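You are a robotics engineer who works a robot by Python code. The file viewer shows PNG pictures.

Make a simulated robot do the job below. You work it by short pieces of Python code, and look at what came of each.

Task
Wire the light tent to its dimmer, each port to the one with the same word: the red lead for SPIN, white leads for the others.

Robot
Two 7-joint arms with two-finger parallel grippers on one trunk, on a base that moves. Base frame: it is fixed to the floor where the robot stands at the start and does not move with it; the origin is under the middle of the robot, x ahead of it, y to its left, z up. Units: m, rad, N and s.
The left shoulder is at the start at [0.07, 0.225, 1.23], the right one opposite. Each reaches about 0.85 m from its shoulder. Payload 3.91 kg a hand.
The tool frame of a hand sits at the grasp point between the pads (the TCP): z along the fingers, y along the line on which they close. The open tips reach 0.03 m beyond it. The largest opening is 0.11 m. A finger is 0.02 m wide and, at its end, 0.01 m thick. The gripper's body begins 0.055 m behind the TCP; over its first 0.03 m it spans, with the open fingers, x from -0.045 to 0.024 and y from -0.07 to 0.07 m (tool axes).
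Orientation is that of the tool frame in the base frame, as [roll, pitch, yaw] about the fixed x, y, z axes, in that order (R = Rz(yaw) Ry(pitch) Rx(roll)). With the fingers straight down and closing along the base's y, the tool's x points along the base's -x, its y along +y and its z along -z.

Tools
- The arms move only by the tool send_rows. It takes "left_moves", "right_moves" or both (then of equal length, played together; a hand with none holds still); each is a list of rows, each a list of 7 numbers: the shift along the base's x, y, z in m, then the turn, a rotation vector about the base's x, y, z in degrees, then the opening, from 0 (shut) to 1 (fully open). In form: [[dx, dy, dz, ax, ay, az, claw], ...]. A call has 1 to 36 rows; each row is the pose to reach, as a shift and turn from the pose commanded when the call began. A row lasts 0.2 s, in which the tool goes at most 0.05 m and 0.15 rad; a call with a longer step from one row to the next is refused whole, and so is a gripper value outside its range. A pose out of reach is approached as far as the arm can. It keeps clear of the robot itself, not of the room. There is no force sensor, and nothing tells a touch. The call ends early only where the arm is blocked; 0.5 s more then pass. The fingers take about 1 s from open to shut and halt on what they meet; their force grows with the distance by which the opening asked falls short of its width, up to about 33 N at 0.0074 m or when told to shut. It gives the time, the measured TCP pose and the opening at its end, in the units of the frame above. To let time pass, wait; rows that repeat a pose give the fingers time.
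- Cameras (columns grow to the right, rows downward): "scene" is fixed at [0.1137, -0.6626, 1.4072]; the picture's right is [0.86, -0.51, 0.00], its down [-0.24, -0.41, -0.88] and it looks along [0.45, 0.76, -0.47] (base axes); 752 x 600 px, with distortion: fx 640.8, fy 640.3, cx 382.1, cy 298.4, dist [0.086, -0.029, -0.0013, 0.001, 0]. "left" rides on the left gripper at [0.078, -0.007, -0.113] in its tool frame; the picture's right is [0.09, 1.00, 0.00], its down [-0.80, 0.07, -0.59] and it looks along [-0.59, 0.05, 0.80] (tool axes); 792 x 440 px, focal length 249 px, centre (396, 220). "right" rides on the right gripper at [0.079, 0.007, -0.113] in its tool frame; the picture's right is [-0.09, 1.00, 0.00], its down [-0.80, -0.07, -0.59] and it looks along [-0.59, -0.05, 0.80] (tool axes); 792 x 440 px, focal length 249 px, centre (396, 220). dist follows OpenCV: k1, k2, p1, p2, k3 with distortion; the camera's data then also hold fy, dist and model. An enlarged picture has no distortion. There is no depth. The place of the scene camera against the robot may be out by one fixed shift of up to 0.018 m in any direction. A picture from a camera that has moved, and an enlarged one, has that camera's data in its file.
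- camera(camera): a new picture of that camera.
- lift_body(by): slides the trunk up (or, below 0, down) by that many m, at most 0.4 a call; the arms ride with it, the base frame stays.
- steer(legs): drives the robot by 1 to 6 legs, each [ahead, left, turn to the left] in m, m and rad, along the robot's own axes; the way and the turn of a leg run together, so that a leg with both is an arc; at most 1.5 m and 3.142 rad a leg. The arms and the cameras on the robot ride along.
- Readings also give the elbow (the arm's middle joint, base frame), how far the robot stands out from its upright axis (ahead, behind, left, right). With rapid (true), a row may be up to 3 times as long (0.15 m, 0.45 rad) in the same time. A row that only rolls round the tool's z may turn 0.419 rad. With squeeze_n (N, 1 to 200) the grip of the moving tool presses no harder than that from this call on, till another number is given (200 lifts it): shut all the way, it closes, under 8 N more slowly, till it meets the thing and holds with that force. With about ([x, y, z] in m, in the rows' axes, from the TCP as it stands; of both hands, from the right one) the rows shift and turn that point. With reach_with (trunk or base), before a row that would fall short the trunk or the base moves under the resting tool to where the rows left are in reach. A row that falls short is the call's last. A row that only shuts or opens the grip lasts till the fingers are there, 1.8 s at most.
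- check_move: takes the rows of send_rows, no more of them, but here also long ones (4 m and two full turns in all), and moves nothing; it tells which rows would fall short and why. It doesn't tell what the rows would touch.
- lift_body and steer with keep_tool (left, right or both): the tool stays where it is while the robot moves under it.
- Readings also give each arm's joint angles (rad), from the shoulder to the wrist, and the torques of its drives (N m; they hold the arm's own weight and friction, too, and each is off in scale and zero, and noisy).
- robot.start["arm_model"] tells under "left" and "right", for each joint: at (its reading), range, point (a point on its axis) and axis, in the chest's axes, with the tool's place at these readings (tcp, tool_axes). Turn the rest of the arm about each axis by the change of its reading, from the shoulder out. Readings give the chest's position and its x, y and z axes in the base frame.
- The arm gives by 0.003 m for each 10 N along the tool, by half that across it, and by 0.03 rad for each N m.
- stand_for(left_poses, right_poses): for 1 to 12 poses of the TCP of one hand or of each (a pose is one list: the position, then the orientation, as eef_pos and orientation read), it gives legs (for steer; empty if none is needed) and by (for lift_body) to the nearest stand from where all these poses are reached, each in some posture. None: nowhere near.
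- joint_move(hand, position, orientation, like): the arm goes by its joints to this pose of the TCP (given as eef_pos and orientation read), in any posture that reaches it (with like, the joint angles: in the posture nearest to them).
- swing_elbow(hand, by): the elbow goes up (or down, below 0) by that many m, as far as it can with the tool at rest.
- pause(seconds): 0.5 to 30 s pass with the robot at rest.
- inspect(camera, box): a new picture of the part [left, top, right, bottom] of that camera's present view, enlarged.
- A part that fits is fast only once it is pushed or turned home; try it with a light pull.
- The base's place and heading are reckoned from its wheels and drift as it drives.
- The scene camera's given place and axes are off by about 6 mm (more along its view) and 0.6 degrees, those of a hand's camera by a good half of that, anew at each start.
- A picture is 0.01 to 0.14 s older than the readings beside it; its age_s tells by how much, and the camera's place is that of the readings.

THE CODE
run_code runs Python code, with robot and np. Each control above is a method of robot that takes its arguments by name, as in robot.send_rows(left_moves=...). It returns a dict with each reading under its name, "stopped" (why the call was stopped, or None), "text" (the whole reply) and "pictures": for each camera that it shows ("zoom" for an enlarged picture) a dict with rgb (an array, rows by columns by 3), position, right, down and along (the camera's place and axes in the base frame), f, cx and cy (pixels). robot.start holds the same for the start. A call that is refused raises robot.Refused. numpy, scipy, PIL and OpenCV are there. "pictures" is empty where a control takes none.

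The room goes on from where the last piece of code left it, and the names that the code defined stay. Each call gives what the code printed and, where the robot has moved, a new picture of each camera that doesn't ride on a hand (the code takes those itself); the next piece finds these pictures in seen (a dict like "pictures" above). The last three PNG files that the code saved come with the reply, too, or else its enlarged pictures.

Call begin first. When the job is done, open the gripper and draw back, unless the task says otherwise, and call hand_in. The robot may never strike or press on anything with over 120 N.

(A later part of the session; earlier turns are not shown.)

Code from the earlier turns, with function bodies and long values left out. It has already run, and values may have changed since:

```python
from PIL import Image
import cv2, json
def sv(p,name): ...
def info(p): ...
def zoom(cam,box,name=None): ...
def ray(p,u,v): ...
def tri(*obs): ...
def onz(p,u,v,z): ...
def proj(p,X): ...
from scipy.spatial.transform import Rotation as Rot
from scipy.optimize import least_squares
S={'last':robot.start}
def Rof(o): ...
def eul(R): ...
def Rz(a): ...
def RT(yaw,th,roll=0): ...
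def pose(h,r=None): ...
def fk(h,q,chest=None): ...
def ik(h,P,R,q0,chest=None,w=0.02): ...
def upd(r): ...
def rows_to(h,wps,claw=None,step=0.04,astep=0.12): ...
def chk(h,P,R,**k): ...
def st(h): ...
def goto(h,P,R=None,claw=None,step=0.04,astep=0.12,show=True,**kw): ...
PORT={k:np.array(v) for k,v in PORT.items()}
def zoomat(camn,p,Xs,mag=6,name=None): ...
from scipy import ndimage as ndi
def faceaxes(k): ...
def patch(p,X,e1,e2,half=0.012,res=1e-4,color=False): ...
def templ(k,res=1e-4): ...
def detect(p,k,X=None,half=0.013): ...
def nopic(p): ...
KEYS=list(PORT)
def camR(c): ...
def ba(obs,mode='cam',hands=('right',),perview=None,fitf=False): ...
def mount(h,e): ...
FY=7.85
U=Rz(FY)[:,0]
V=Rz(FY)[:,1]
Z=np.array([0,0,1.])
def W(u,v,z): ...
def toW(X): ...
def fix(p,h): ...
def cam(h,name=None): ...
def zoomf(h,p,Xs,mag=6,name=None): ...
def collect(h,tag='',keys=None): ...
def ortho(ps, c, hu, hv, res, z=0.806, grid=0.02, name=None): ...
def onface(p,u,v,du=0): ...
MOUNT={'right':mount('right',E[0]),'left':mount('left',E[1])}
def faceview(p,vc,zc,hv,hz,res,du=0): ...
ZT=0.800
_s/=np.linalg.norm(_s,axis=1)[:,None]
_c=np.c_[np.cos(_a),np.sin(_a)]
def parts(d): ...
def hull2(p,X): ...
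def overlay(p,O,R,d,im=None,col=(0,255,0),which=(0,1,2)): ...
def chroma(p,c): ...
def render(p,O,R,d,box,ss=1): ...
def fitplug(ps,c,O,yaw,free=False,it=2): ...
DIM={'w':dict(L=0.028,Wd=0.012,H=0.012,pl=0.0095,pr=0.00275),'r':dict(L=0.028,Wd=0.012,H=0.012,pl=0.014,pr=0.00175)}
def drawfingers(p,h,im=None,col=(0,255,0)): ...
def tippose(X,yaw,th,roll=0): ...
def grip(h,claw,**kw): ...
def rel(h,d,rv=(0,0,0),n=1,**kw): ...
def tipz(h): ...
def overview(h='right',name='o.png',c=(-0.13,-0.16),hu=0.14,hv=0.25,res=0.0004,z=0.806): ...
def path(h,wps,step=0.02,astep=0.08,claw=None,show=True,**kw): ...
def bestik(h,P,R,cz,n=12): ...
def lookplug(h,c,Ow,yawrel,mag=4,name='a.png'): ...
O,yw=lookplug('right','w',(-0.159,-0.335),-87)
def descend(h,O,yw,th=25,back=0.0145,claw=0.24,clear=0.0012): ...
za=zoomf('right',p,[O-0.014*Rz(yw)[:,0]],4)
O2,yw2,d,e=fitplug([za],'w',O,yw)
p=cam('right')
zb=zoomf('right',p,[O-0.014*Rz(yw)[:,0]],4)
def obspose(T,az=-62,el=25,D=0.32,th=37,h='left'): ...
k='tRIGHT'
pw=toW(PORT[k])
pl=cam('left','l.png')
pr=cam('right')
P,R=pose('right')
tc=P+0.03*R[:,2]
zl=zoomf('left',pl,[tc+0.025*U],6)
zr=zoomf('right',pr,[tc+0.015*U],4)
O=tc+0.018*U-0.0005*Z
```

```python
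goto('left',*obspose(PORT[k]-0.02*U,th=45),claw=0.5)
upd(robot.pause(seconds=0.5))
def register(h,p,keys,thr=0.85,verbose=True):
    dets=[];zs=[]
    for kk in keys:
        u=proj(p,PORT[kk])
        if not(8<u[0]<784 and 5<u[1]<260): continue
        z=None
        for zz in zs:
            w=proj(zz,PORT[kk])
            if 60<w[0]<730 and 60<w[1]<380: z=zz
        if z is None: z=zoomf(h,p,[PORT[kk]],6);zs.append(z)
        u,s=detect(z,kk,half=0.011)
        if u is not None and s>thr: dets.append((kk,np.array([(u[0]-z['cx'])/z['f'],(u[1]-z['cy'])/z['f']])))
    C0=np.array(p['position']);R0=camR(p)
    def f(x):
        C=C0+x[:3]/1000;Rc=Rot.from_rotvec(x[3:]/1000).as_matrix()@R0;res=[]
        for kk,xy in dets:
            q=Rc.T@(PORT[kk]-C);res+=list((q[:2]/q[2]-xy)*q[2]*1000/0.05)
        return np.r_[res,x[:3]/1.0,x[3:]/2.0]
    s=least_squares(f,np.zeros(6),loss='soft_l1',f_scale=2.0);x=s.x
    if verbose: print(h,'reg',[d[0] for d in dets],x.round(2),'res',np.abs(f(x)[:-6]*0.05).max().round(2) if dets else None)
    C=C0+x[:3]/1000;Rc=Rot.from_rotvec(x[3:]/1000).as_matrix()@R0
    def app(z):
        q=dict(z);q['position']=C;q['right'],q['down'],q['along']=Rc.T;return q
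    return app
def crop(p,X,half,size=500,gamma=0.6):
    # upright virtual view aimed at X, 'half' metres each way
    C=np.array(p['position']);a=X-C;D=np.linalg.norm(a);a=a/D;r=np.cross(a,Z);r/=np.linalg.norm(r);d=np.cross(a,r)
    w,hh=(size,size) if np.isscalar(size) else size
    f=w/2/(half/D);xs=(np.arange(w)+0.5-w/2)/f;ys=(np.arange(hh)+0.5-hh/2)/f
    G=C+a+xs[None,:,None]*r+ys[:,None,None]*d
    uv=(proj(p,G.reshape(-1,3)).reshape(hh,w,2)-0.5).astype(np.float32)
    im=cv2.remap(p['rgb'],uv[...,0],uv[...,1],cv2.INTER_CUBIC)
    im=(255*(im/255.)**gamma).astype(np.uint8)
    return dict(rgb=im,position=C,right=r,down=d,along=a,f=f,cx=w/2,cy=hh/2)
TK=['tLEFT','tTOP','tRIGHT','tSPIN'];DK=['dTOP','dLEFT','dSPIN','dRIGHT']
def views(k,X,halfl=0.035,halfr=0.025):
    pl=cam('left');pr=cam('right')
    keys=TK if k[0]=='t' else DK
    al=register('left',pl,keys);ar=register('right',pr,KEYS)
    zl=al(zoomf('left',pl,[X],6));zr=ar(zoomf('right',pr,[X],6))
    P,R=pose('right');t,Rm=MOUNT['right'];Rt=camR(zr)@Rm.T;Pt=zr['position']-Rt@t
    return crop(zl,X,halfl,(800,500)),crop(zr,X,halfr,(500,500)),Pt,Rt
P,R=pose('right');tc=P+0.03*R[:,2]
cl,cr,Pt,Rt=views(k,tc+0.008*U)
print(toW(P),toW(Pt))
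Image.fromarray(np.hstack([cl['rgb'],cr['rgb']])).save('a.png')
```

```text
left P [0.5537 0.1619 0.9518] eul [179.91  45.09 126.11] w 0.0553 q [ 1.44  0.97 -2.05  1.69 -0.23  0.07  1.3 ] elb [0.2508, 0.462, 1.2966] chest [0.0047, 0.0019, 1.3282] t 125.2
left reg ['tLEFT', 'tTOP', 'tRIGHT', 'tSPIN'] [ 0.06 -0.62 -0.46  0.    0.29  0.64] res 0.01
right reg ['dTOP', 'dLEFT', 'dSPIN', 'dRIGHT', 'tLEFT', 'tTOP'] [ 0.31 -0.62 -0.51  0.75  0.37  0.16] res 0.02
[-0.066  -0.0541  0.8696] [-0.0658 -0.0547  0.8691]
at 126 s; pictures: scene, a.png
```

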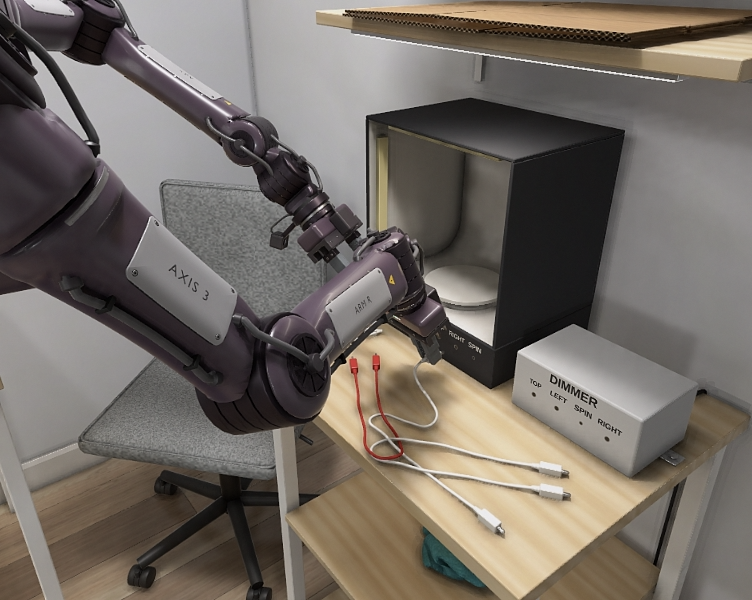

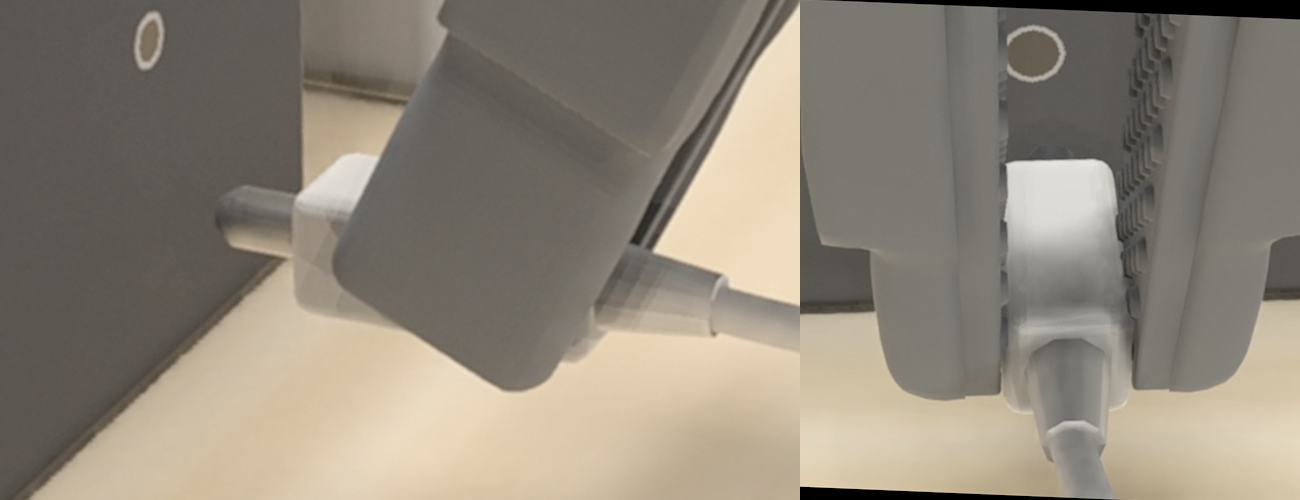

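```python
REL=dict(l=0.010,r0=0.0042,r1=0.0028)
def parts(d):
    r=0.0013
    cs=np.array([[x,y,z] for x in(-d['L']+r,-r) for y in(-d['Wd']/2+r,d['Wd']/2-r) for z in(-d['H']/2+r,d['H']/2-r)])
    body=(cs[:,None]+r*_s[None]).reshape(-1,3)
    ring=lambda x,rr:np.c_[np.full(len(_c),x),_c*rr]
    ch=d.get('ch',0.0013)
    pin=np.vstack([ring(0,d['pr']),ring(d['pl']-ch*1.2,d['pr']),ring(d['pl'],d['pr']-ch)])
    rel=np.vstack([ring(-d['L'],d.get('r0',REL['r0'])),ring(-d['L']-d.get('rl',REL['l']),d.get('r1',REL['r1']))])
    return [body,pin,rel]
def sdist(poly,pts):
    A=poly;B=np.roll(poly,-1,0);E=B-A;L2=(E**2).sum(1)+1e-12
    t=np.clip(((pts[:,None]-A)*E).sum(2)/L2,0,1);D=np.linalg.norm(pts[:,None]-A-t[...,None]*E,axis=2).min(1)
    cr_=E[:,0]*(pts[:,None,1]-A[:,1])-E[:,1]*(pts[:,None,0]-A[:,0])
    inside=(cr_>=0).all(1)|(cr_<=0).all(1)
    return np.where(inside,-D,D)
RP0=RT(0,25).T   # plug axes in the tool frame for a level plug gripped at 25 degrees
def plugpose(x,Pt,Rt):
    # x: mm along plug x,y,z from the fingertips' middle; degrees roll, pitch(down+), yaw
    Rb=Rt@RP0
    return Pt+0.03*Rt[:,2]+Rb@x[:3]/1000,Rb@Rot.from_euler('xyz',x[3:6],degrees=True).as_matrix()
def fitpts(cs,pts,c,x0,Pt,Rt,freed=()):
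    def un(x):
        d=dict(DIM[c]);d.update({k_:v/1000 for k_,v in zip(freed,x[6:])});return plugpose(x,Pt,Rt)+(d,)
    def f(x):
        O,R,d=un(x);PP=parts(d);res=[]
        for ci,pi,q in pts:
            if len(q)==0: continue
            p=cs[ci];res.append(sdist(hull2(p,O+PP[pi]@R.T),np.array(q,float))*np.linalg.norm(O-p['position'])/p['f']*1000)
        return np.concatenate(res+[[x[3]*0.3,x[5]*0.1]])
    dd={**dict(ch=0.0013,r0=REL['r0'],r1=REL['r1'],rl=REL['l']),**DIM[c]}
    s=least_squares(f,np.r_[x0[:6],[dd[k_]*1000 for k_ in freed]],loss='cauchy',f_scale=0.15,diff_step=None)
    return (s.x,)+un(s.x)+(f(s.x),)
def showfit(cs,O,R,d,name='a.png',pts=None,k=None):
    ims=[]
    for ci,p in enumerate(cs):
        im=overlay(p,O,R,d)
        for cj,pi,q in (pts or []):
            if cj==ci:
                for a in q: cv2.circle(im,(int(a[0]),int(a[1])),1,(255,0,0),-1)
        if k:
            r0=0.00225 if 'SPIN' in k else 0.00325
            ring=PORT[k]+r0*(_c[:,:1]*V+_c[:,1:]*Z)
            cv2.polylines(im,[np.round((proj(p,ring)-0.5)*8).astype(np.int32)],True,(255,0,255),1,cv2.LINE_AA,3)
        ims.append(im)
    Image.fromarray(np.hstack(ims)).save(name)
pts=[(0,1,[(214,214),(218,198),(222,236),(245,186),(280,191),(245,249),(280,256),(232,189)]),
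     (0,0,[(294,230),(294,270),(295,298),(330,315),(380,324),(320,175),(305,189),(360,153),(578,359),(592,343)]),
     (0,2,[(650,251),(700,268),(620,330),(690,335),(728,285),(718,330)]),
     (1,1,[(252,144),(238,149),(267,149)]),
     (1,0,[(230,160),(290,159),(308,162),(315,190),(215,410),(322,406),(205,380),(328,380)]),
     (1,2,[(236,400),(243,445),(304,440),(307,400)])]
x,O,R,d,res=fitpts([cl,cr],pts,'w',np.array([15,0,0,0,0,0.]),Pt,Rt,freed=('L','pl','pr','rl','r0','r1','H','Wd'))
print(x.round(2),res.round(2));showfit([cl,cr],O,R,d,pts=pts,k=k)
```

```text
[16.3  -0.63  0.41  0.01  0.3  -1.11 26.88  9.55  2.79 10.71  3.9   2.61 11.83 11.46] [-0.    0.15  0.   -0.06  0.06  0.03  0.06  0.05 -0.05  0.04  0.01 -0.35 -0.42 -0.04 -0.11  0.04  0.   -0.01  0.07 -0.03  0.03  0.08  0.03 -0.03 -0.2  -0.17
 -0.39  0.12  0.09  0.01  0.    0.01  0.    0.04 -0.02 -0.36 -0.02  0.01 -0.05  0.   -0.11]
at 126 s; pictures: a.png
```

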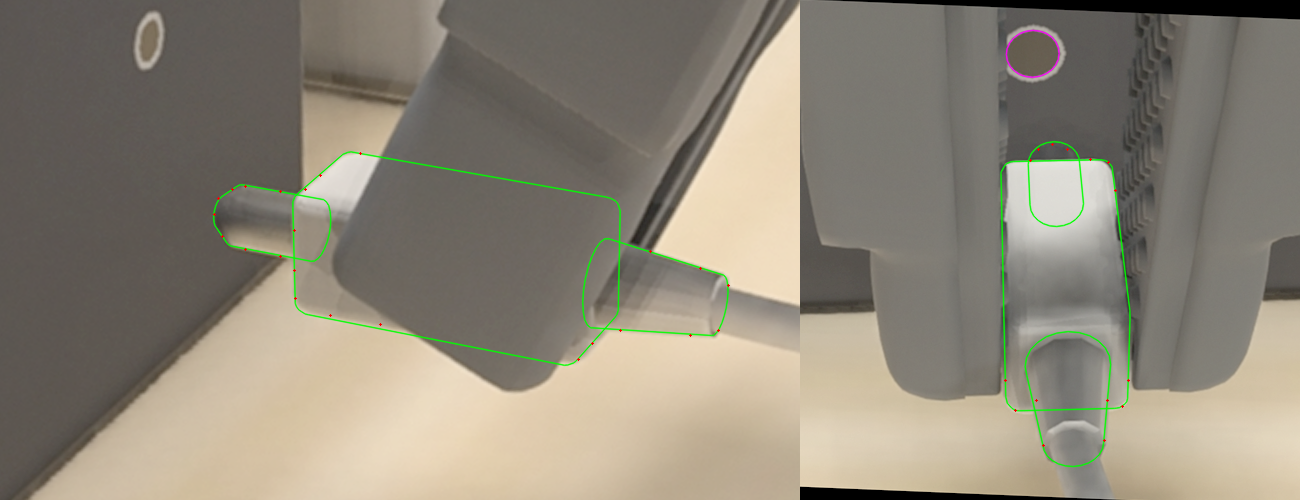

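```python
for c_ in DIM: DIM[c_].update(L=0.027,Wd=0.0117,H=0.0117)
DIM['r']['ch']=0.0008
REL=dict(l=0.0106,r0=0.0039,r1=0.0026)
def fingerhulls(p,Pt,Rt,w=0.0055):
    out=[]
    for s in(-1,1):
        q=np.array([[x,s*y,z] for x in(-.0105,.0105) for y in(w,w+0.011) for z in(-0.03,0.0305)])
        out.append((hull2(p,Pt+q@Rt.T),s))
    return out
def edgepts(cs,O,R,d,Pt,Rt,rng):
    PP=parts(d);pts=[]
    for ci,p in enumerate(cs):
        sc=p['f']/np.linalg.norm(O-p['position'])/1000
        g=cv2.GaussianBlur(p['rgb'].astype(np.float32),(0,0),1.5)
        Hs=[hull2(p,O+X@R.T) for X in PP];F=fingerhulls(p,Pt,Rt)
        side=np.sign((p['position']-Pt)@Rt[:,1])
        for pi,Hh in enumerate(Hs):
            E=np.roll(Hh,-1,0)-Hh;L=np.linalg.norm(E,axis=1);cum=np.r_[0,np.cumsum(L)]
            ss=np.arange(0,cum[-1],(0.5 if pi==1 else 1.0)*sc);i=np.searchsorted(cum,ss,'right')-1
            q=Hh[i]+E[i]*((ss-cum[i])/L[i])[:,None];n=np.c_[E[i,1],-E[i,0]]/L[i,None]
            ok=np.ones(len(q),bool)
            for Hf,s in F:
                if ci==1 or s==side: ok&=sdist(Hf,q)>(0.6 if ci==0 else 0.2)*sc
            if pi==1: ok&=sdist(Hs[0],q)>0.5*sc
            if pi==0: ok&=(sdist(Hs[2],q)>0.5*sc)
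            if pi==2:
                e=proj(p,O+R@np.array([-d['L']-REL['l'],0,0]));b=proj(p,O+R@np.array([-d['L'],0,0]))
                t=(q-b)@(e-b)/((e-b)@(e-b));ok&=(t>0.15)&(t<1.05)
            Hh_,Ww_=g.shape[:2];ok&=(q[:,0]>15)&(q[:,0]<Ww_-15)&(q[:,1]>15)&(q[:,1]<Hh_-15)
            q=q[ok];n=n[ok];out=[]
            ts=np.arange(-rng*sc,rng*sc+0.1,0.5)
            for a,nn in zip(q,n):
                xy=a+ts[:,None]*nn-0.5
                v=np.array([ndi.map_coordinates(g[...,c],[xy[:,1],xy[:,0]],order=1,mode='nearest') for c in range(3)]).T
                gr=np.linalg.norm(np.gradient(v,axis=0),axis=1);w=np.minimum(gr,4)+0.1*gr
                j=(w*np.exp(-0.5*(ts/(rng*sc))**2)).argmax()
                while 0<j<len(ts)-1 and max(gr[j-1],gr[j+1])>gr[j]: j+=1 if gr[j+1]>gr[j-1] else -1
                if 0<j<len(ts)-1 and gr[j]>0.8: out.append(a+ts[j]*nn)
            pts.append((ci,pi,out))
    return pts
def autofit(cs,c,x0,Pt,Rt,rngs=(1.2,0.7,0.4),name='a.png',k=None):
    x=np.array(x0[:6],float)
    for rng in rngs:
        O,R=plugpose(x,Pt,Rt);pts=edgepts(cs,O,R,DIM[c],Pt,Rt,rng)
        x,O,R,d,res=fitpts(cs,pts,c,x,Pt,Rt)
    showfit(cs,O,R,d,name,pts,k)
    tip=O+R[:,0]*d['pl'];ax=R[:,0]
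    print('inhand',x.round(2),'n',len(res),'med res',np.median(np.abs(res)).round(3))
    if k: print('tip-port mm (u,v,z)',((toW(tip)-toW(PORT[k]))*1000).round(2),'axis yaw,pitch up',np.degrees([np.arctan2(ax@V,ax@U),np.arcsin(ax[2])]).round(2))
    return x,tip,ax
xh,tip,ax=autofit([cl,cr],'w',x,Pt,Rt,k=k,name='b.png')
dlt=PORT[k]-0.003*U-tip
print(dlt)
rel('right',dlt,n=4);upd(robot.pause(seconds=0.5))
P,R=pose('right');tc=P+0.03*R[:,2]
cl,cr,Pt,Rt=views(k,tc+0.008*U)
xh,tip,ax=autofit([cl,cr],'w',xh,Pt,Rt,k=k)
```

```text
inhand [16.13 -0.35  0.55  0.08  0.08 -0.84] n 112 med res 0.084
tip-port mm (u,v,z) [-27.46  -0.78   2.34] axis yaw,pitch up [-0.68 -0.28]
[ 0.0241  0.0041 -0.0023]
left reg ['tLEFT', 'tTOP', 'tRIGHT'] [ 0.09 -0.52 -0.51  0.18  0.33  0.5 ] res 0.01
right reg ['dTOP', 'dLEFT', 'dSPIN', 'dRIGHT', 'tLEFT', 'tTOP', 'tSPIN'] [ 0.93  0.1  -0.61  0.88  0.16  0.16] res 0.02
inhand [16.07 -0.24  0.67 -0.03 -0.01 -0.65] n 106 med res 0.055
tip-port mm (u,v,z) [-3.03  0.26  0.7 ] axis yaw,pitch up [-0.49 -0.19]
at 127 s; pictures: scene, b.png, a.png
```

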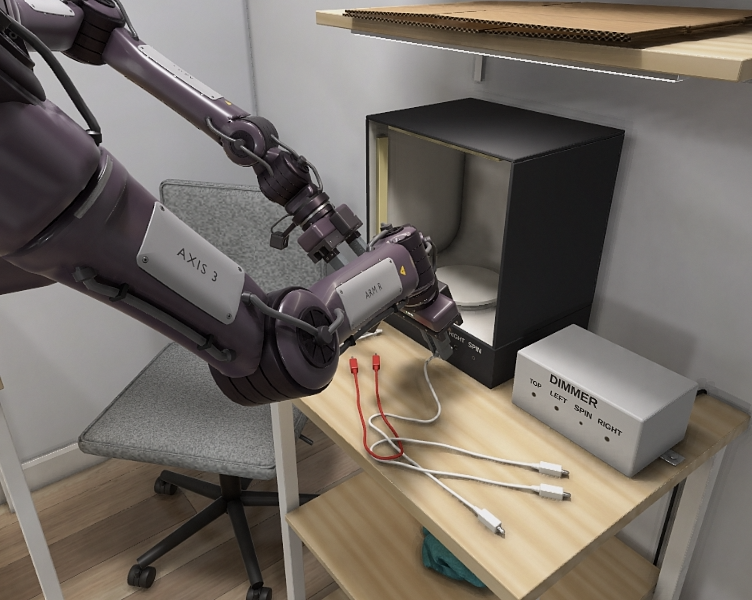

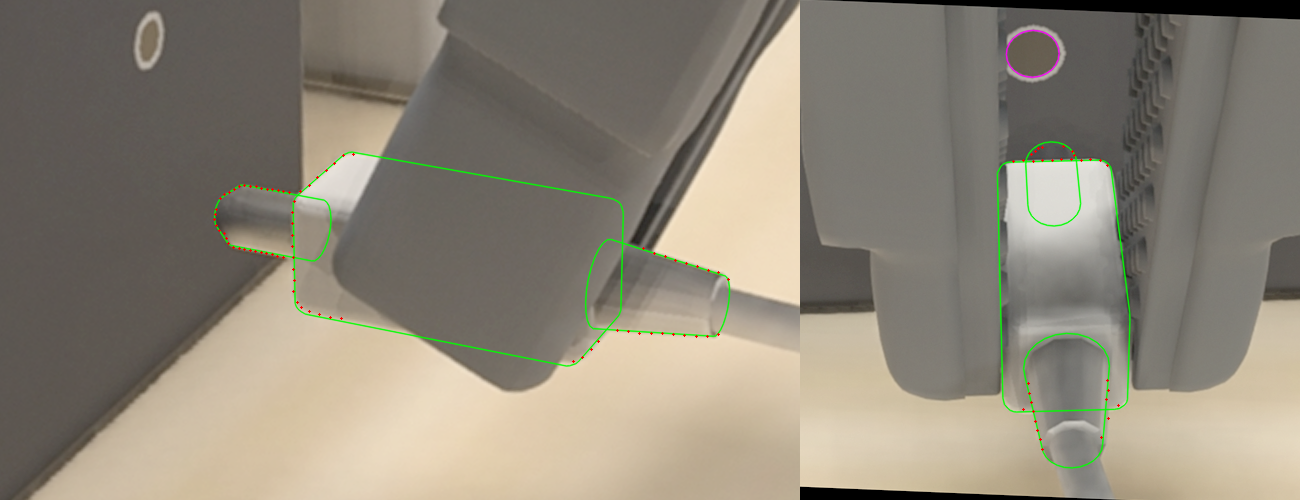

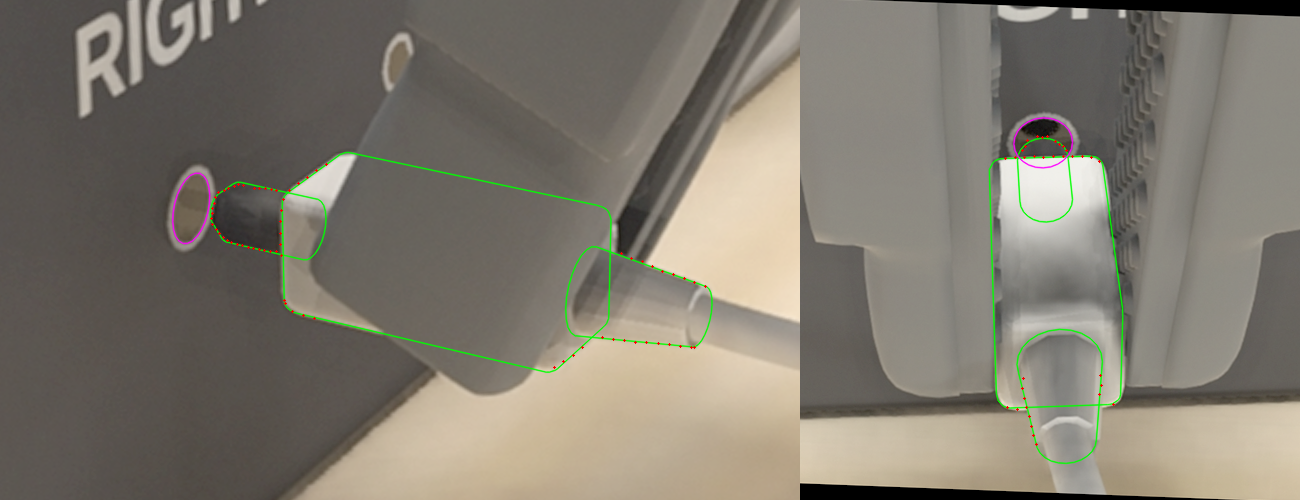

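```python
def measure(k,c,xh,name='a.png',rngs=(0.9,0.5)):
    P,R=pose('right');tc=P+0.03*R[:,2]
    cl,cr,Pt,Rt=views(k,tc+0.008*U)
    x,tip,ax=autofit([cl,cr],c,xh,Pt,Rt,rngs=rngs,k=k,name=name)
    print('tq',S['last']['right_joint torques'])
    return x,tip,ax
rel('right',PORT[k]-0.0015*U-tip,n=2);upd(robot.pause(seconds=0.5))
xh,tip,ax=measure(k,'w',xh,'b.png')
e=toW(tip)-toW(PORT[k])
if np.hypot(e[1],e[2])<0.0007:
    rel('right',PORT[k]+0.004*U-tip,n=5);upd(robot.pause(seconds=0.5))
    x2,tip,ax=measure(k,'w',xh)
```

```text
left reg ['tLEFT', 'tTOP'] [ 0.13 -0.48 -0.45  0.37  0.29  0.29] res 0.01
right reg ['dTOP', 'dLEFT', 'dSPIN', 'dRIGHT', 'tLEFT', 'tTOP', 'tSPIN'] [ 0.65 -0.79 -0.29  0.94  0.11  0.13] res 0.02
inhand [16.02 -0.31  0.63  0.    0.07 -0.74] n 106 med res 0.07
tip-port mm (u,v,z) [-1.24  0.14 -0.33] axis yaw,pitch up [-0.58 -0.26]
tq [14.54, -2.64, 2.58, 7.92, 0.56, 0.14, -0.22]
left reg ['tLEFT', 'tTOP'] [ 0.13 -0.47 -0.42  0.27  0.26  0.34] res 0.01
right reg ['dTOP', 'dLEFT', 'dSPIN', 'dRIGHT', 'tLEFT', 'tTOP', 'tSPIN'] [ 1.15 -0.99 -0.72  1.34  0.25  1.82] res 0.02
inhand [16.13 -0.36  0.59 -0.08  0.31 -0.99] n 103 med res 0.081
tip-port mm (u,v,z) [ 2.59 -0.14 -0.03] axis yaw,pitch up [-0.67 -0.62]
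tq [16.35, -1.97, 3.2, 7.64, 1.1, 0.29, -0.18]
at 130 s; pictures: scene, b.png, a.png
```

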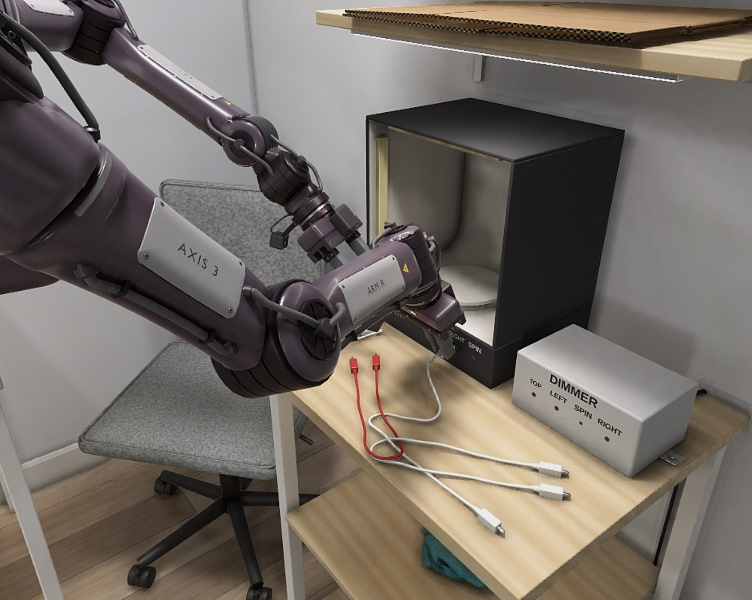

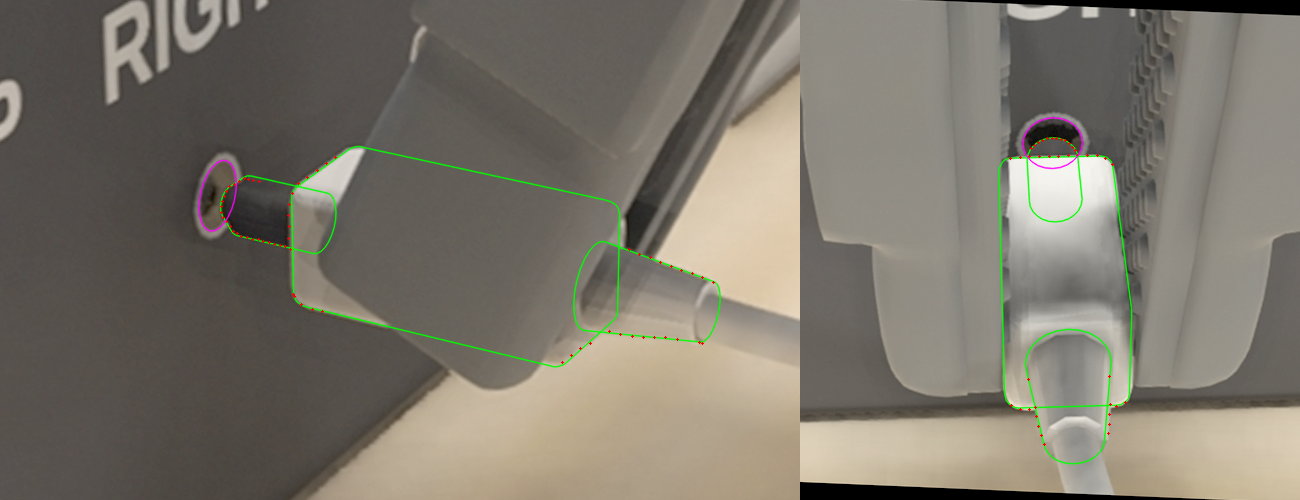

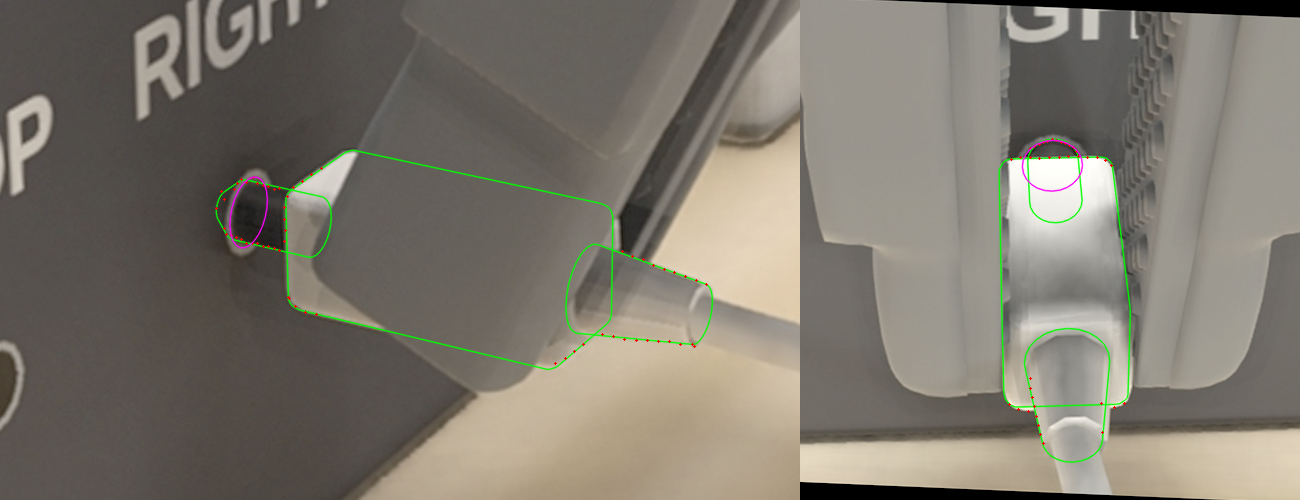

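```python
def jac(h):
    q=np.array(S['last'][h+'_joint angles']);J=[]
    f=lambda q:(lambda P,R,_:P+0.03*R[:,2])(*fk(h,q))
    for i in range(7):
        e=np.zeros(7);e[i]=1e-4;J.append((f(q+e)-f(q-e))/2e-4)
    return np.array(J)
def force(h,t0):
    dt=np.array(S['last'][h+'_joint torques'])-t0;w=np.array([1,1,1.5,1.5,5,5,5.])
    F=np.linalg.lstsq(jac(h)*w[:,None],dt*w,rcond=None)[0]
    return np.array([F@U,F@V,F[2]]).round(1)
t0=np.array([14.54, -2.64, 2.58, 7.92, 0.56, 0.14, -0.22]);print(force('right',t0))
for i,nm in enumerate(['b.png','a.png']):
    rel('right',0.004*U,n=4);upd(robot.pause(seconds=0.5))
    x2,tip,ax=measure(k,'w',x2,nm);print('F',force('right',t0),toW(pose('right')[0]))
    if np.abs(force('right',t0)).max()>25: break
```

```text
[ 3.5 -0.9 -0.5]
left reg ['tLEFT', 'tTOP'] [-0.22 -1.03 -0.07 -0.05  0.22 -0.55] res 0.01
right reg ['dTOP', 'dLEFT', 'dSPIN', 'dRIGHT', 'tLEFT', 'tTOP', 'tSPIN'] [ 1.21  0.42 -0.22  0.93 -0.16 -0.57] res 0.02
inhand [16.09 -0.2   0.7  -0.12  0.   -0.67] n 84 med res 0.065
tip-port mm (u,v,z) [4.57 0.07 0.14] axis yaw,pitch up [-0.21 -0.52]
tq [18.05, -1.62, 3.86, 7.89, 1.58, 0.62, -0.16]
F [ 6.9 -1.1 -0.7] [-0.0348 -0.0545  0.8671]
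left reg ['tLEFT', 'tTOP'] [-0.18 -1.02 -0.1  -0.01  0.23 -0.47] res 0.01
right reg ['dTOP', 'dLEFT', 'dSPIN', 'dRIGHT', 'tLEFT', 'tTOP', 'tSPIN'] [ 0.79 -0.64  0.6   1.98 -0.35  1.05] res 0.02
inhand [15.93  0.02  0.78 -0.15 -0.16 -0.14] n 70 med res 0.114
tip-port mm (u,v,z) [8.44 0.38 0.21] axis yaw,pitch up [ 0.26 -0.34]
tq [17.9, -1.84, 3.51, 8.36, 1.58, 0.72, -0.23]
F [ 6.8 -0.7 -0.4] [-0.0303 -0.0537  0.8662]
at 133 s; pictures: scene, b.png, a.png
```

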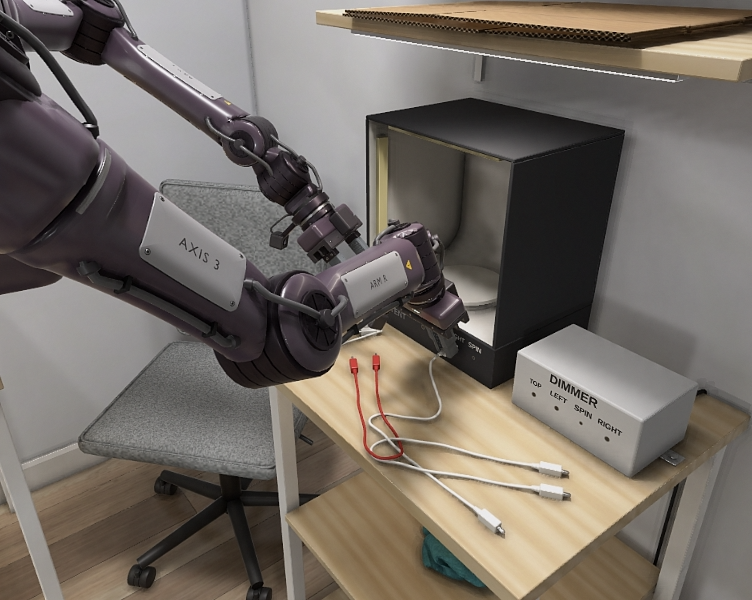

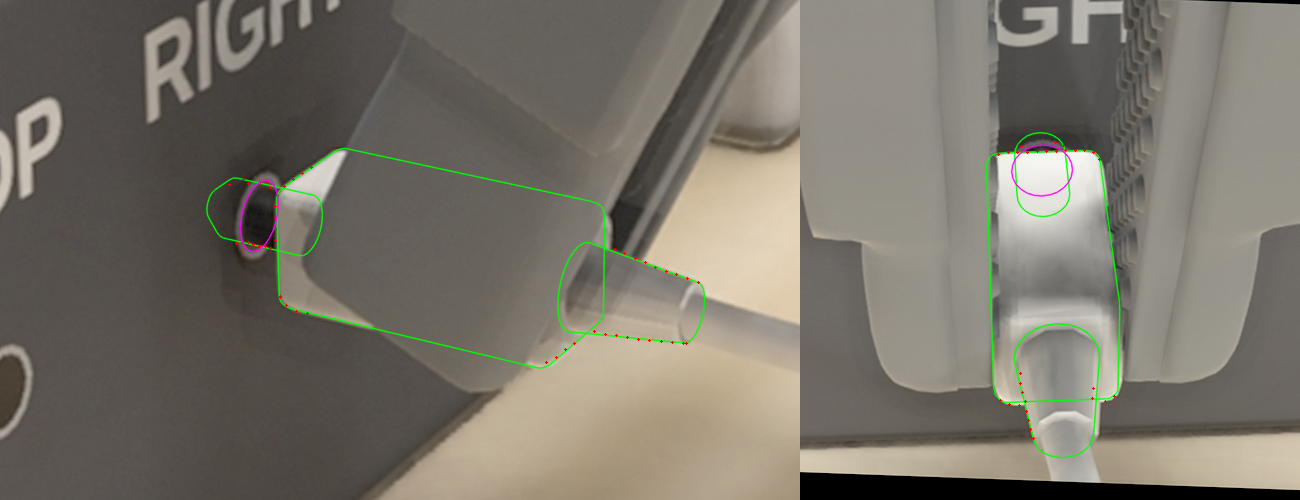

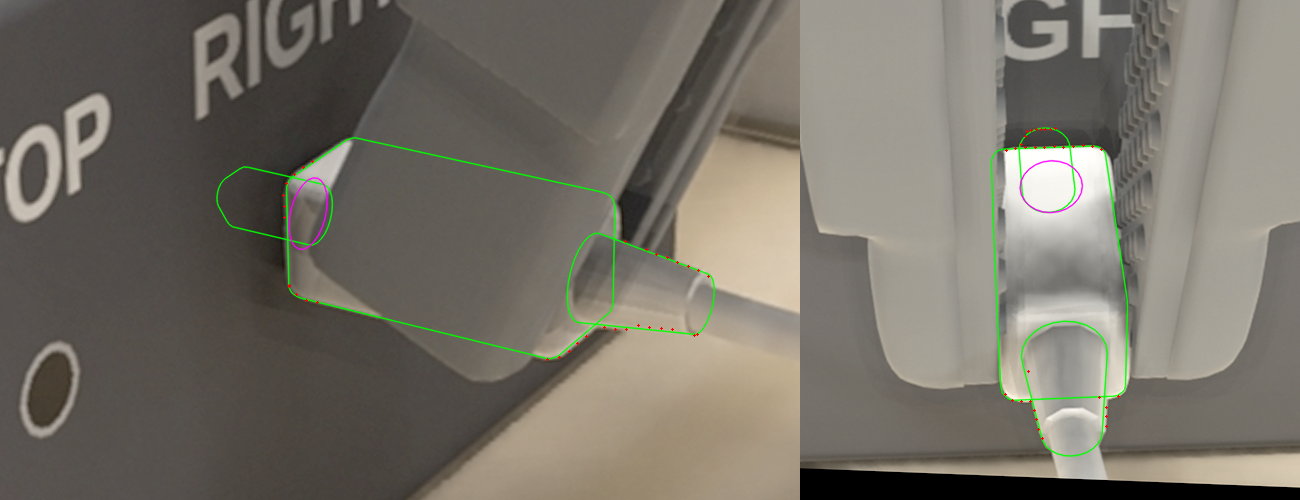

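```python
for i,nm in enumerate(['b.png','a.png']):
    rel('right',0.0025*U,n=3);upd(robot.pause(seconds=0.5))
    x2,tip,ax=measure(k,'w',x2,nm);print('F',force('right',t0),toW(pose('right')[0]))
    if np.abs(force('right',t0)).max()>15: break
```

```text
left reg ['tLEFT', 'tTOP'] [-0.25 -1.07 -0.22  0.68  0.44 -1.07] res 0.02
right reg ['dTOP', 'dLEFT', 'dSPIN', 'dRIGHT', 'tLEFT', 'tTOP', 'tSPIN'] [-0.07 -0.74  0.32  1.38  0.06  0.08] res 0.02
inhand [15.92 -0.02  0.79 -0.01 -0.17 -0.23] n 68 med res 0.111
tip-port mm (u,v,z) [9.3  0.32 0.19] axis yaw,pitch up [ 0.2  -0.47]
tq [19.79, -1.64, 4.12, 8.3, 2.07, 1.22, -0.17]
F [11.4 -0.4 -1.7] [-0.0284 -0.0535  0.8666]
left reg ['tLEFT', 'tTOP'] [-0.44 -1.18 -0.25  0.89  0.6  -1.59] res 0.02
right reg ['dTOP', 'dLEFT', 'dSPIN', 'dRIGHT', 'tLEFT', 'tTOP', 'tSPIN'] [-0.   -1.    0.36  2.43  0.13  1.44] res 0.02
inhand [16.03 -0.19  0.74  0.07 -0.43 -0.05] n 71 med res 0.126
tip-port mm (u,v,z) [9.43 0.18 0.14] axis yaw,pitch up [ 0.39 -0.5 ]
tq [22.05, -1.5, 4.52, 8.57, 2.75, 1.88, -0.25]
F [17.2  0.1 -3. ] [-0.0283 -0.0535  0.8667]
at 136 s; pictures: scene, b.png, a.png
```

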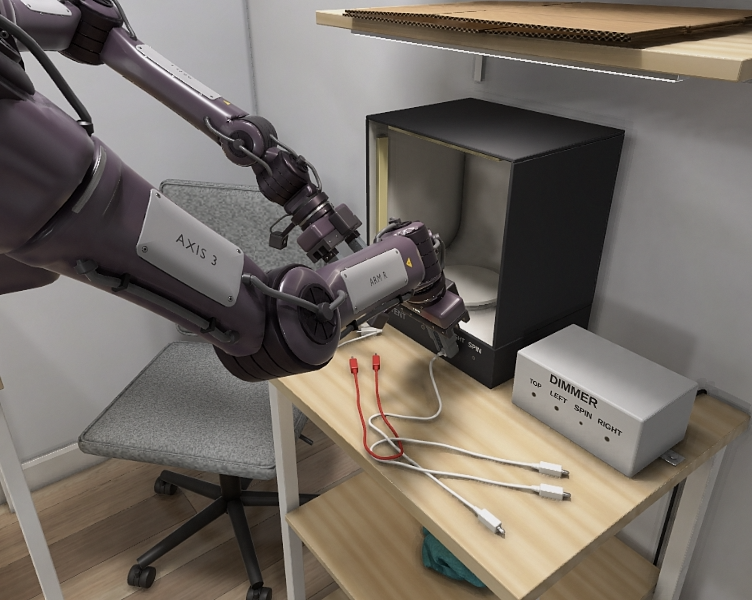

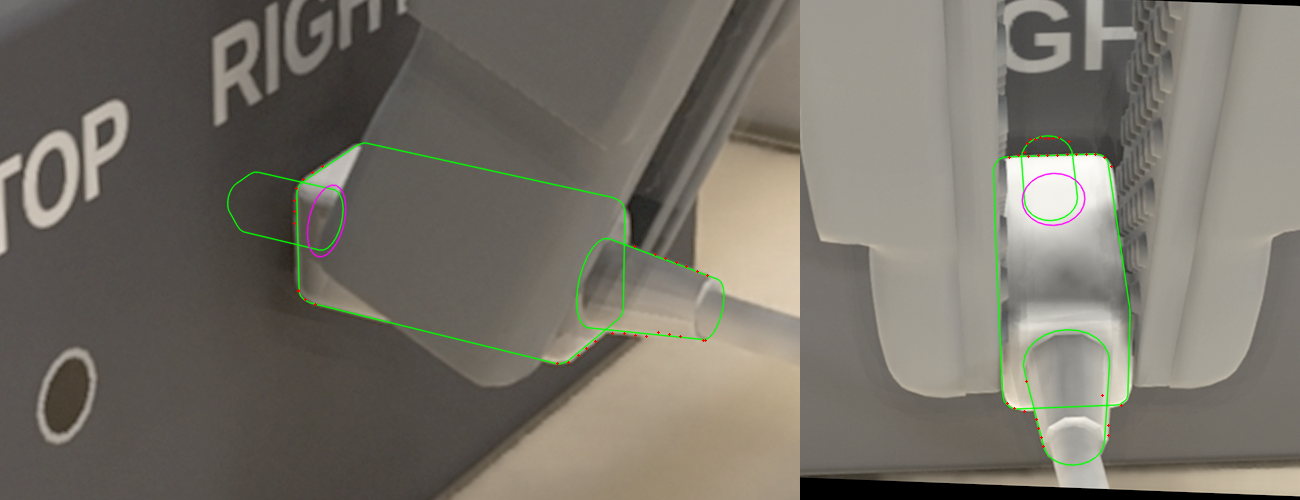

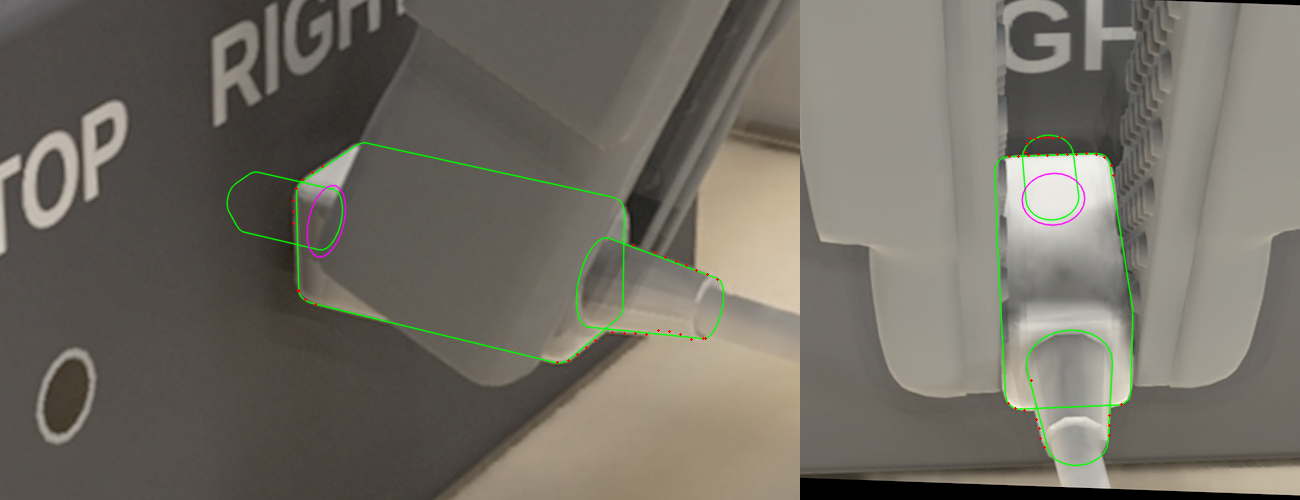

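```python
rel('right',-0.0075*U,n=4);upd(robot.pause(seconds=0.5))
x2,tip,ax=measure(k,'w',x2,'b.png');print('F',force('right',t0),toW(pose('right')[0]))
grip('right',0.21);upd(robot.pause(seconds=0.5));print(force('right',t0));st('right')
rel('right',0.03*Z-0.012*U,n=4)
rel('right',0.03*Z-0.04*U,n=2)
def seated(k,c,name='a.png'):
    pl=cam('left');al=register('left',pl,TK if k[0]=='t' else DK)
    X=PORT[k]-0.012*U;cl=crop(al(zoomf('left',pl,[X],6)),X,0.035,(800,500))
    Image.fromarray(np.hstack([cl['rgb'],overlay(cl,PORT[k],Rz(FY),DIM[c],which=(0,2))])).save(name)
seated(k,'w')
```

```text
left reg ['tLEFT', 'tTOP'] [-0.06 -0.54  0.   -0.16  0.04 -0.12] res 0.01
right reg ['dTOP', 'dLEFT', 'dSPIN', 'dRIGHT', 'tLEFT', 'tTOP', 'tSPIN'] [-0.07 -0.72  0.34  0.21 -0.1   0.06] res 0.02
inhand [16.02 -0.08  0.73 -0.02 -0.25  0.14] n 77 med res 0.1
tip-port mm (u,v,z) [9.41 0.29 0.18] axis yaw,pitch up [0.46 0.07]
tq [15.25, -1.35, 2.88, 7.8, 0.88, -0.07, -0.12]
F [ 0.7 -1.7  0.5] [-0.0286 -0.0535  0.8663]
[-0.6  0.3  0.8]
right P [0.6278 0.0321 0.8674] eul [-179.79   24.81 -171.72] w 0.0229 q [ 0.69 -0.04 -0.78  0.92 -0.39 -1.05  0.99] elb [0.2726, -0.1993, 1.105] chest [0.0062, 0.0015, 1.3276] t 139.1
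left reg ['tLEFT', 'tTOP', 'tSPIN'] [ 0.63 -0.22 -0.2   0.84 -0.08  0.95] res 0.01
at 141 s; pictures: scene, b.png, a.png
```

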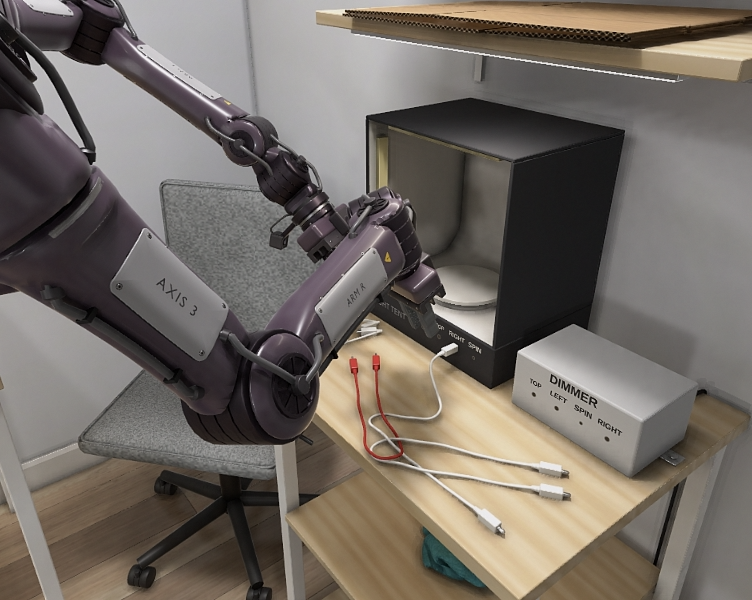

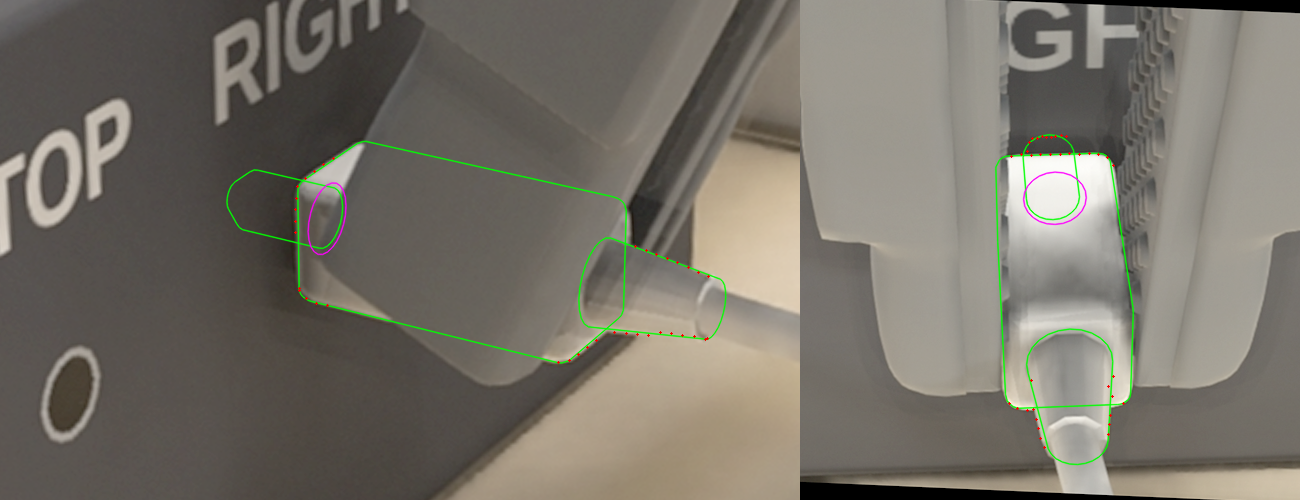

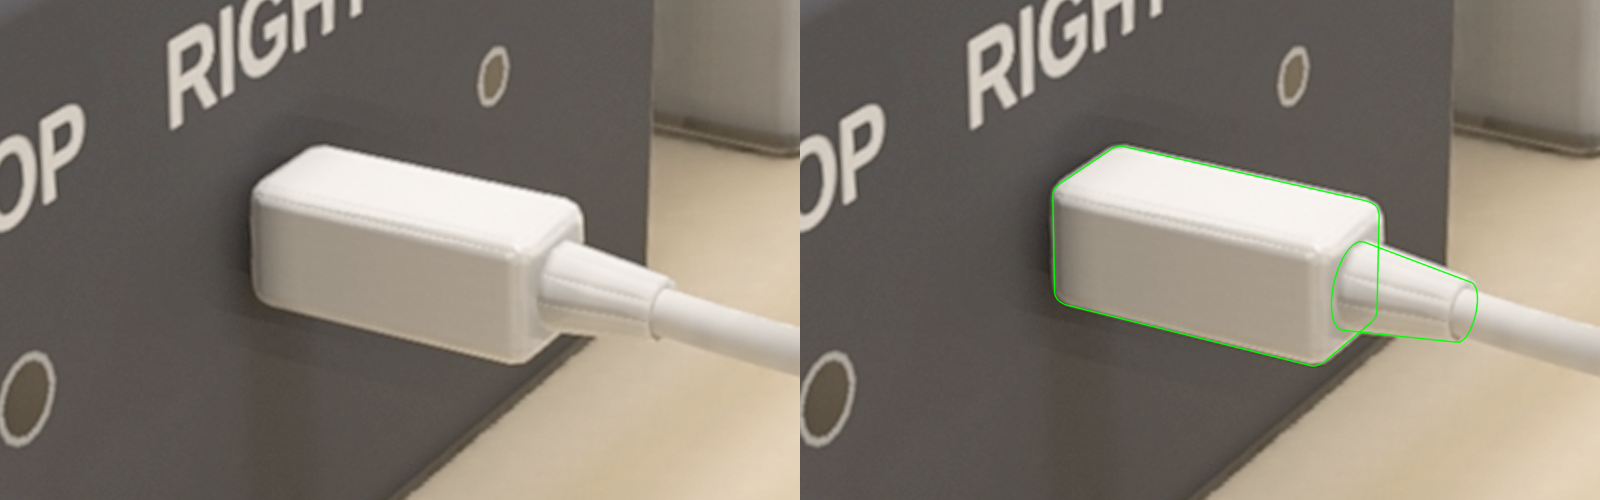

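```python
path('right',[tippose(W(-0.11,-0.2,0.90),FY-20,25),tippose(W(-0.085,-0.29,0.86),FY-55,24)],step=0.03,astep=0.1,claw=0.25)
upd(robot.pause(seconds=0.5))
O,yw=lookplug('right','w',(-0.061,-0.315),-55)
```

```text
right P [ 0.5944 -0.1994  0.8882] eul [-179.85   24.01  132.87] w 0.0281 q [ 0.44  0.25 -0.51  1.33 -0.2  -1.48  1.44] elb [0.2094, -0.2928, 1.0698] chest [0.0062, 0.0006, 1.3264] t 144.0
plug [-0.0635 -0.3144  0.8059] yawrel -55.0 err 0.167
at 144 s; pictures: scene, a.png
```

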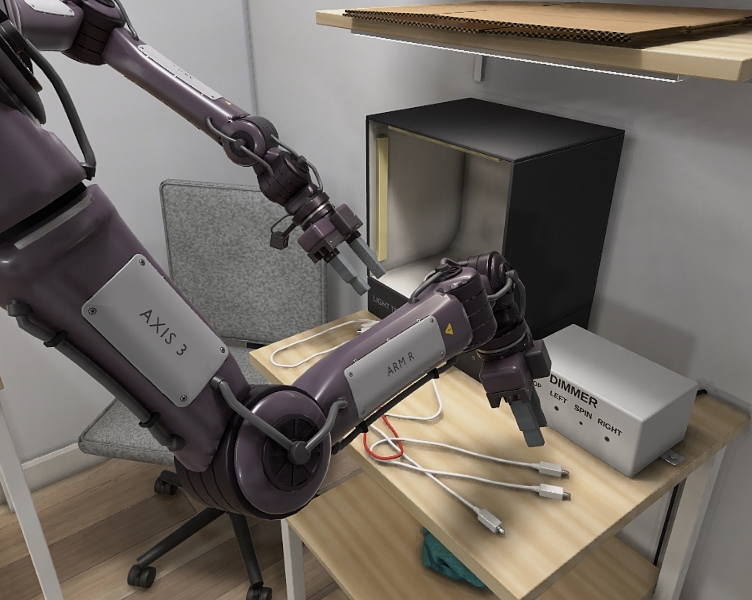

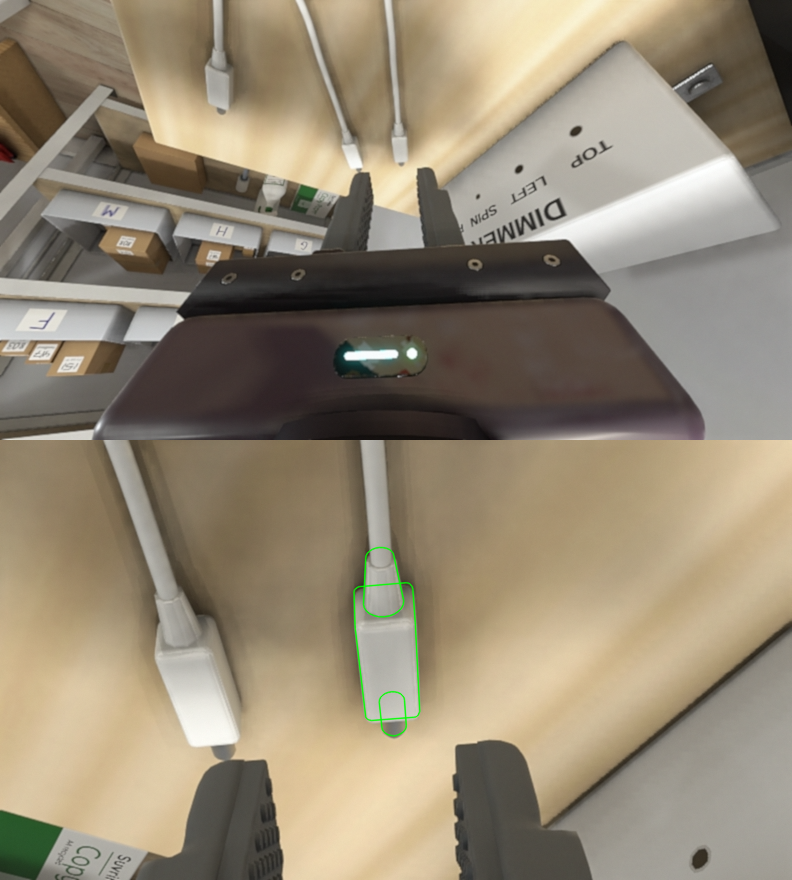

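```python
ZT=0.801
def grasp(c,O,yw,th=25,back=0.0148,claw=0.24,clear=0.0013,close=True,h='right'):
    zc=ZT+clear+0.01*np.sin(np.radians(th))
    X=O-back*Rz(yw)[:,0];X[2]=zc
    goto(h,*tippose(X+[0,0,0.018],yw,th),claw=claw,step=0.02,show=False);upd(robot.pause(seconds=0.5))
    p=cam(h);za=zoomf(h,p,[O-0.014*Rz(yw)[:,0]],4)
    O2,yw2,d,e=fitplug([za],c,O,yw);print('refit',toW(O2),round(yw2-FY,1),round(e,3))
    if np.linalg.norm(O2-O)<0.005 and abs(yw2-yw)<6: O,yw=O2,(yw+yw2)/2
    X=O-back*Rz(yw)[:,0];X[2]=zc
    goto(h,*tippose(X+[0,0,0.003],yw,th),step=0.008,show=False)
    goto(h,*tippose(X,yw,th),step=0.004,show=False)
    print('tipz',round(tipz(h),4))
    if close: grip(h,0.0)
    upd(robot.pause(seconds=0.5));st(h)
    p=cam(h);zb=zoomf(h,p,[O-0.014*Rz(yw)[:,0]],4)
    Image.fromarray(np.vstack([overlay(za,O,Rz(yw),DIM[c]),overlay(zb,O,Rz(yw),DIM[c])])).save('a.png')
grasp('w',O,yw,th=26)
```

```text
refit [-0.0645 -0.3123  0.8069] -55.1 0.174
tipz 0.801
right P [ 0.6072 -0.2078  0.8324] eul [179.85  25.78 132.7 ] w 0.0109 q [ 0.51  0.26 -0.63  1.11 -0.18 -1.29  1.52] elb [0.227, -0.2878, 1.0837] chest [0.0059, 0.0007, 1.3269] t 149.1
at 149 s; pictures: scene, a.png
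```

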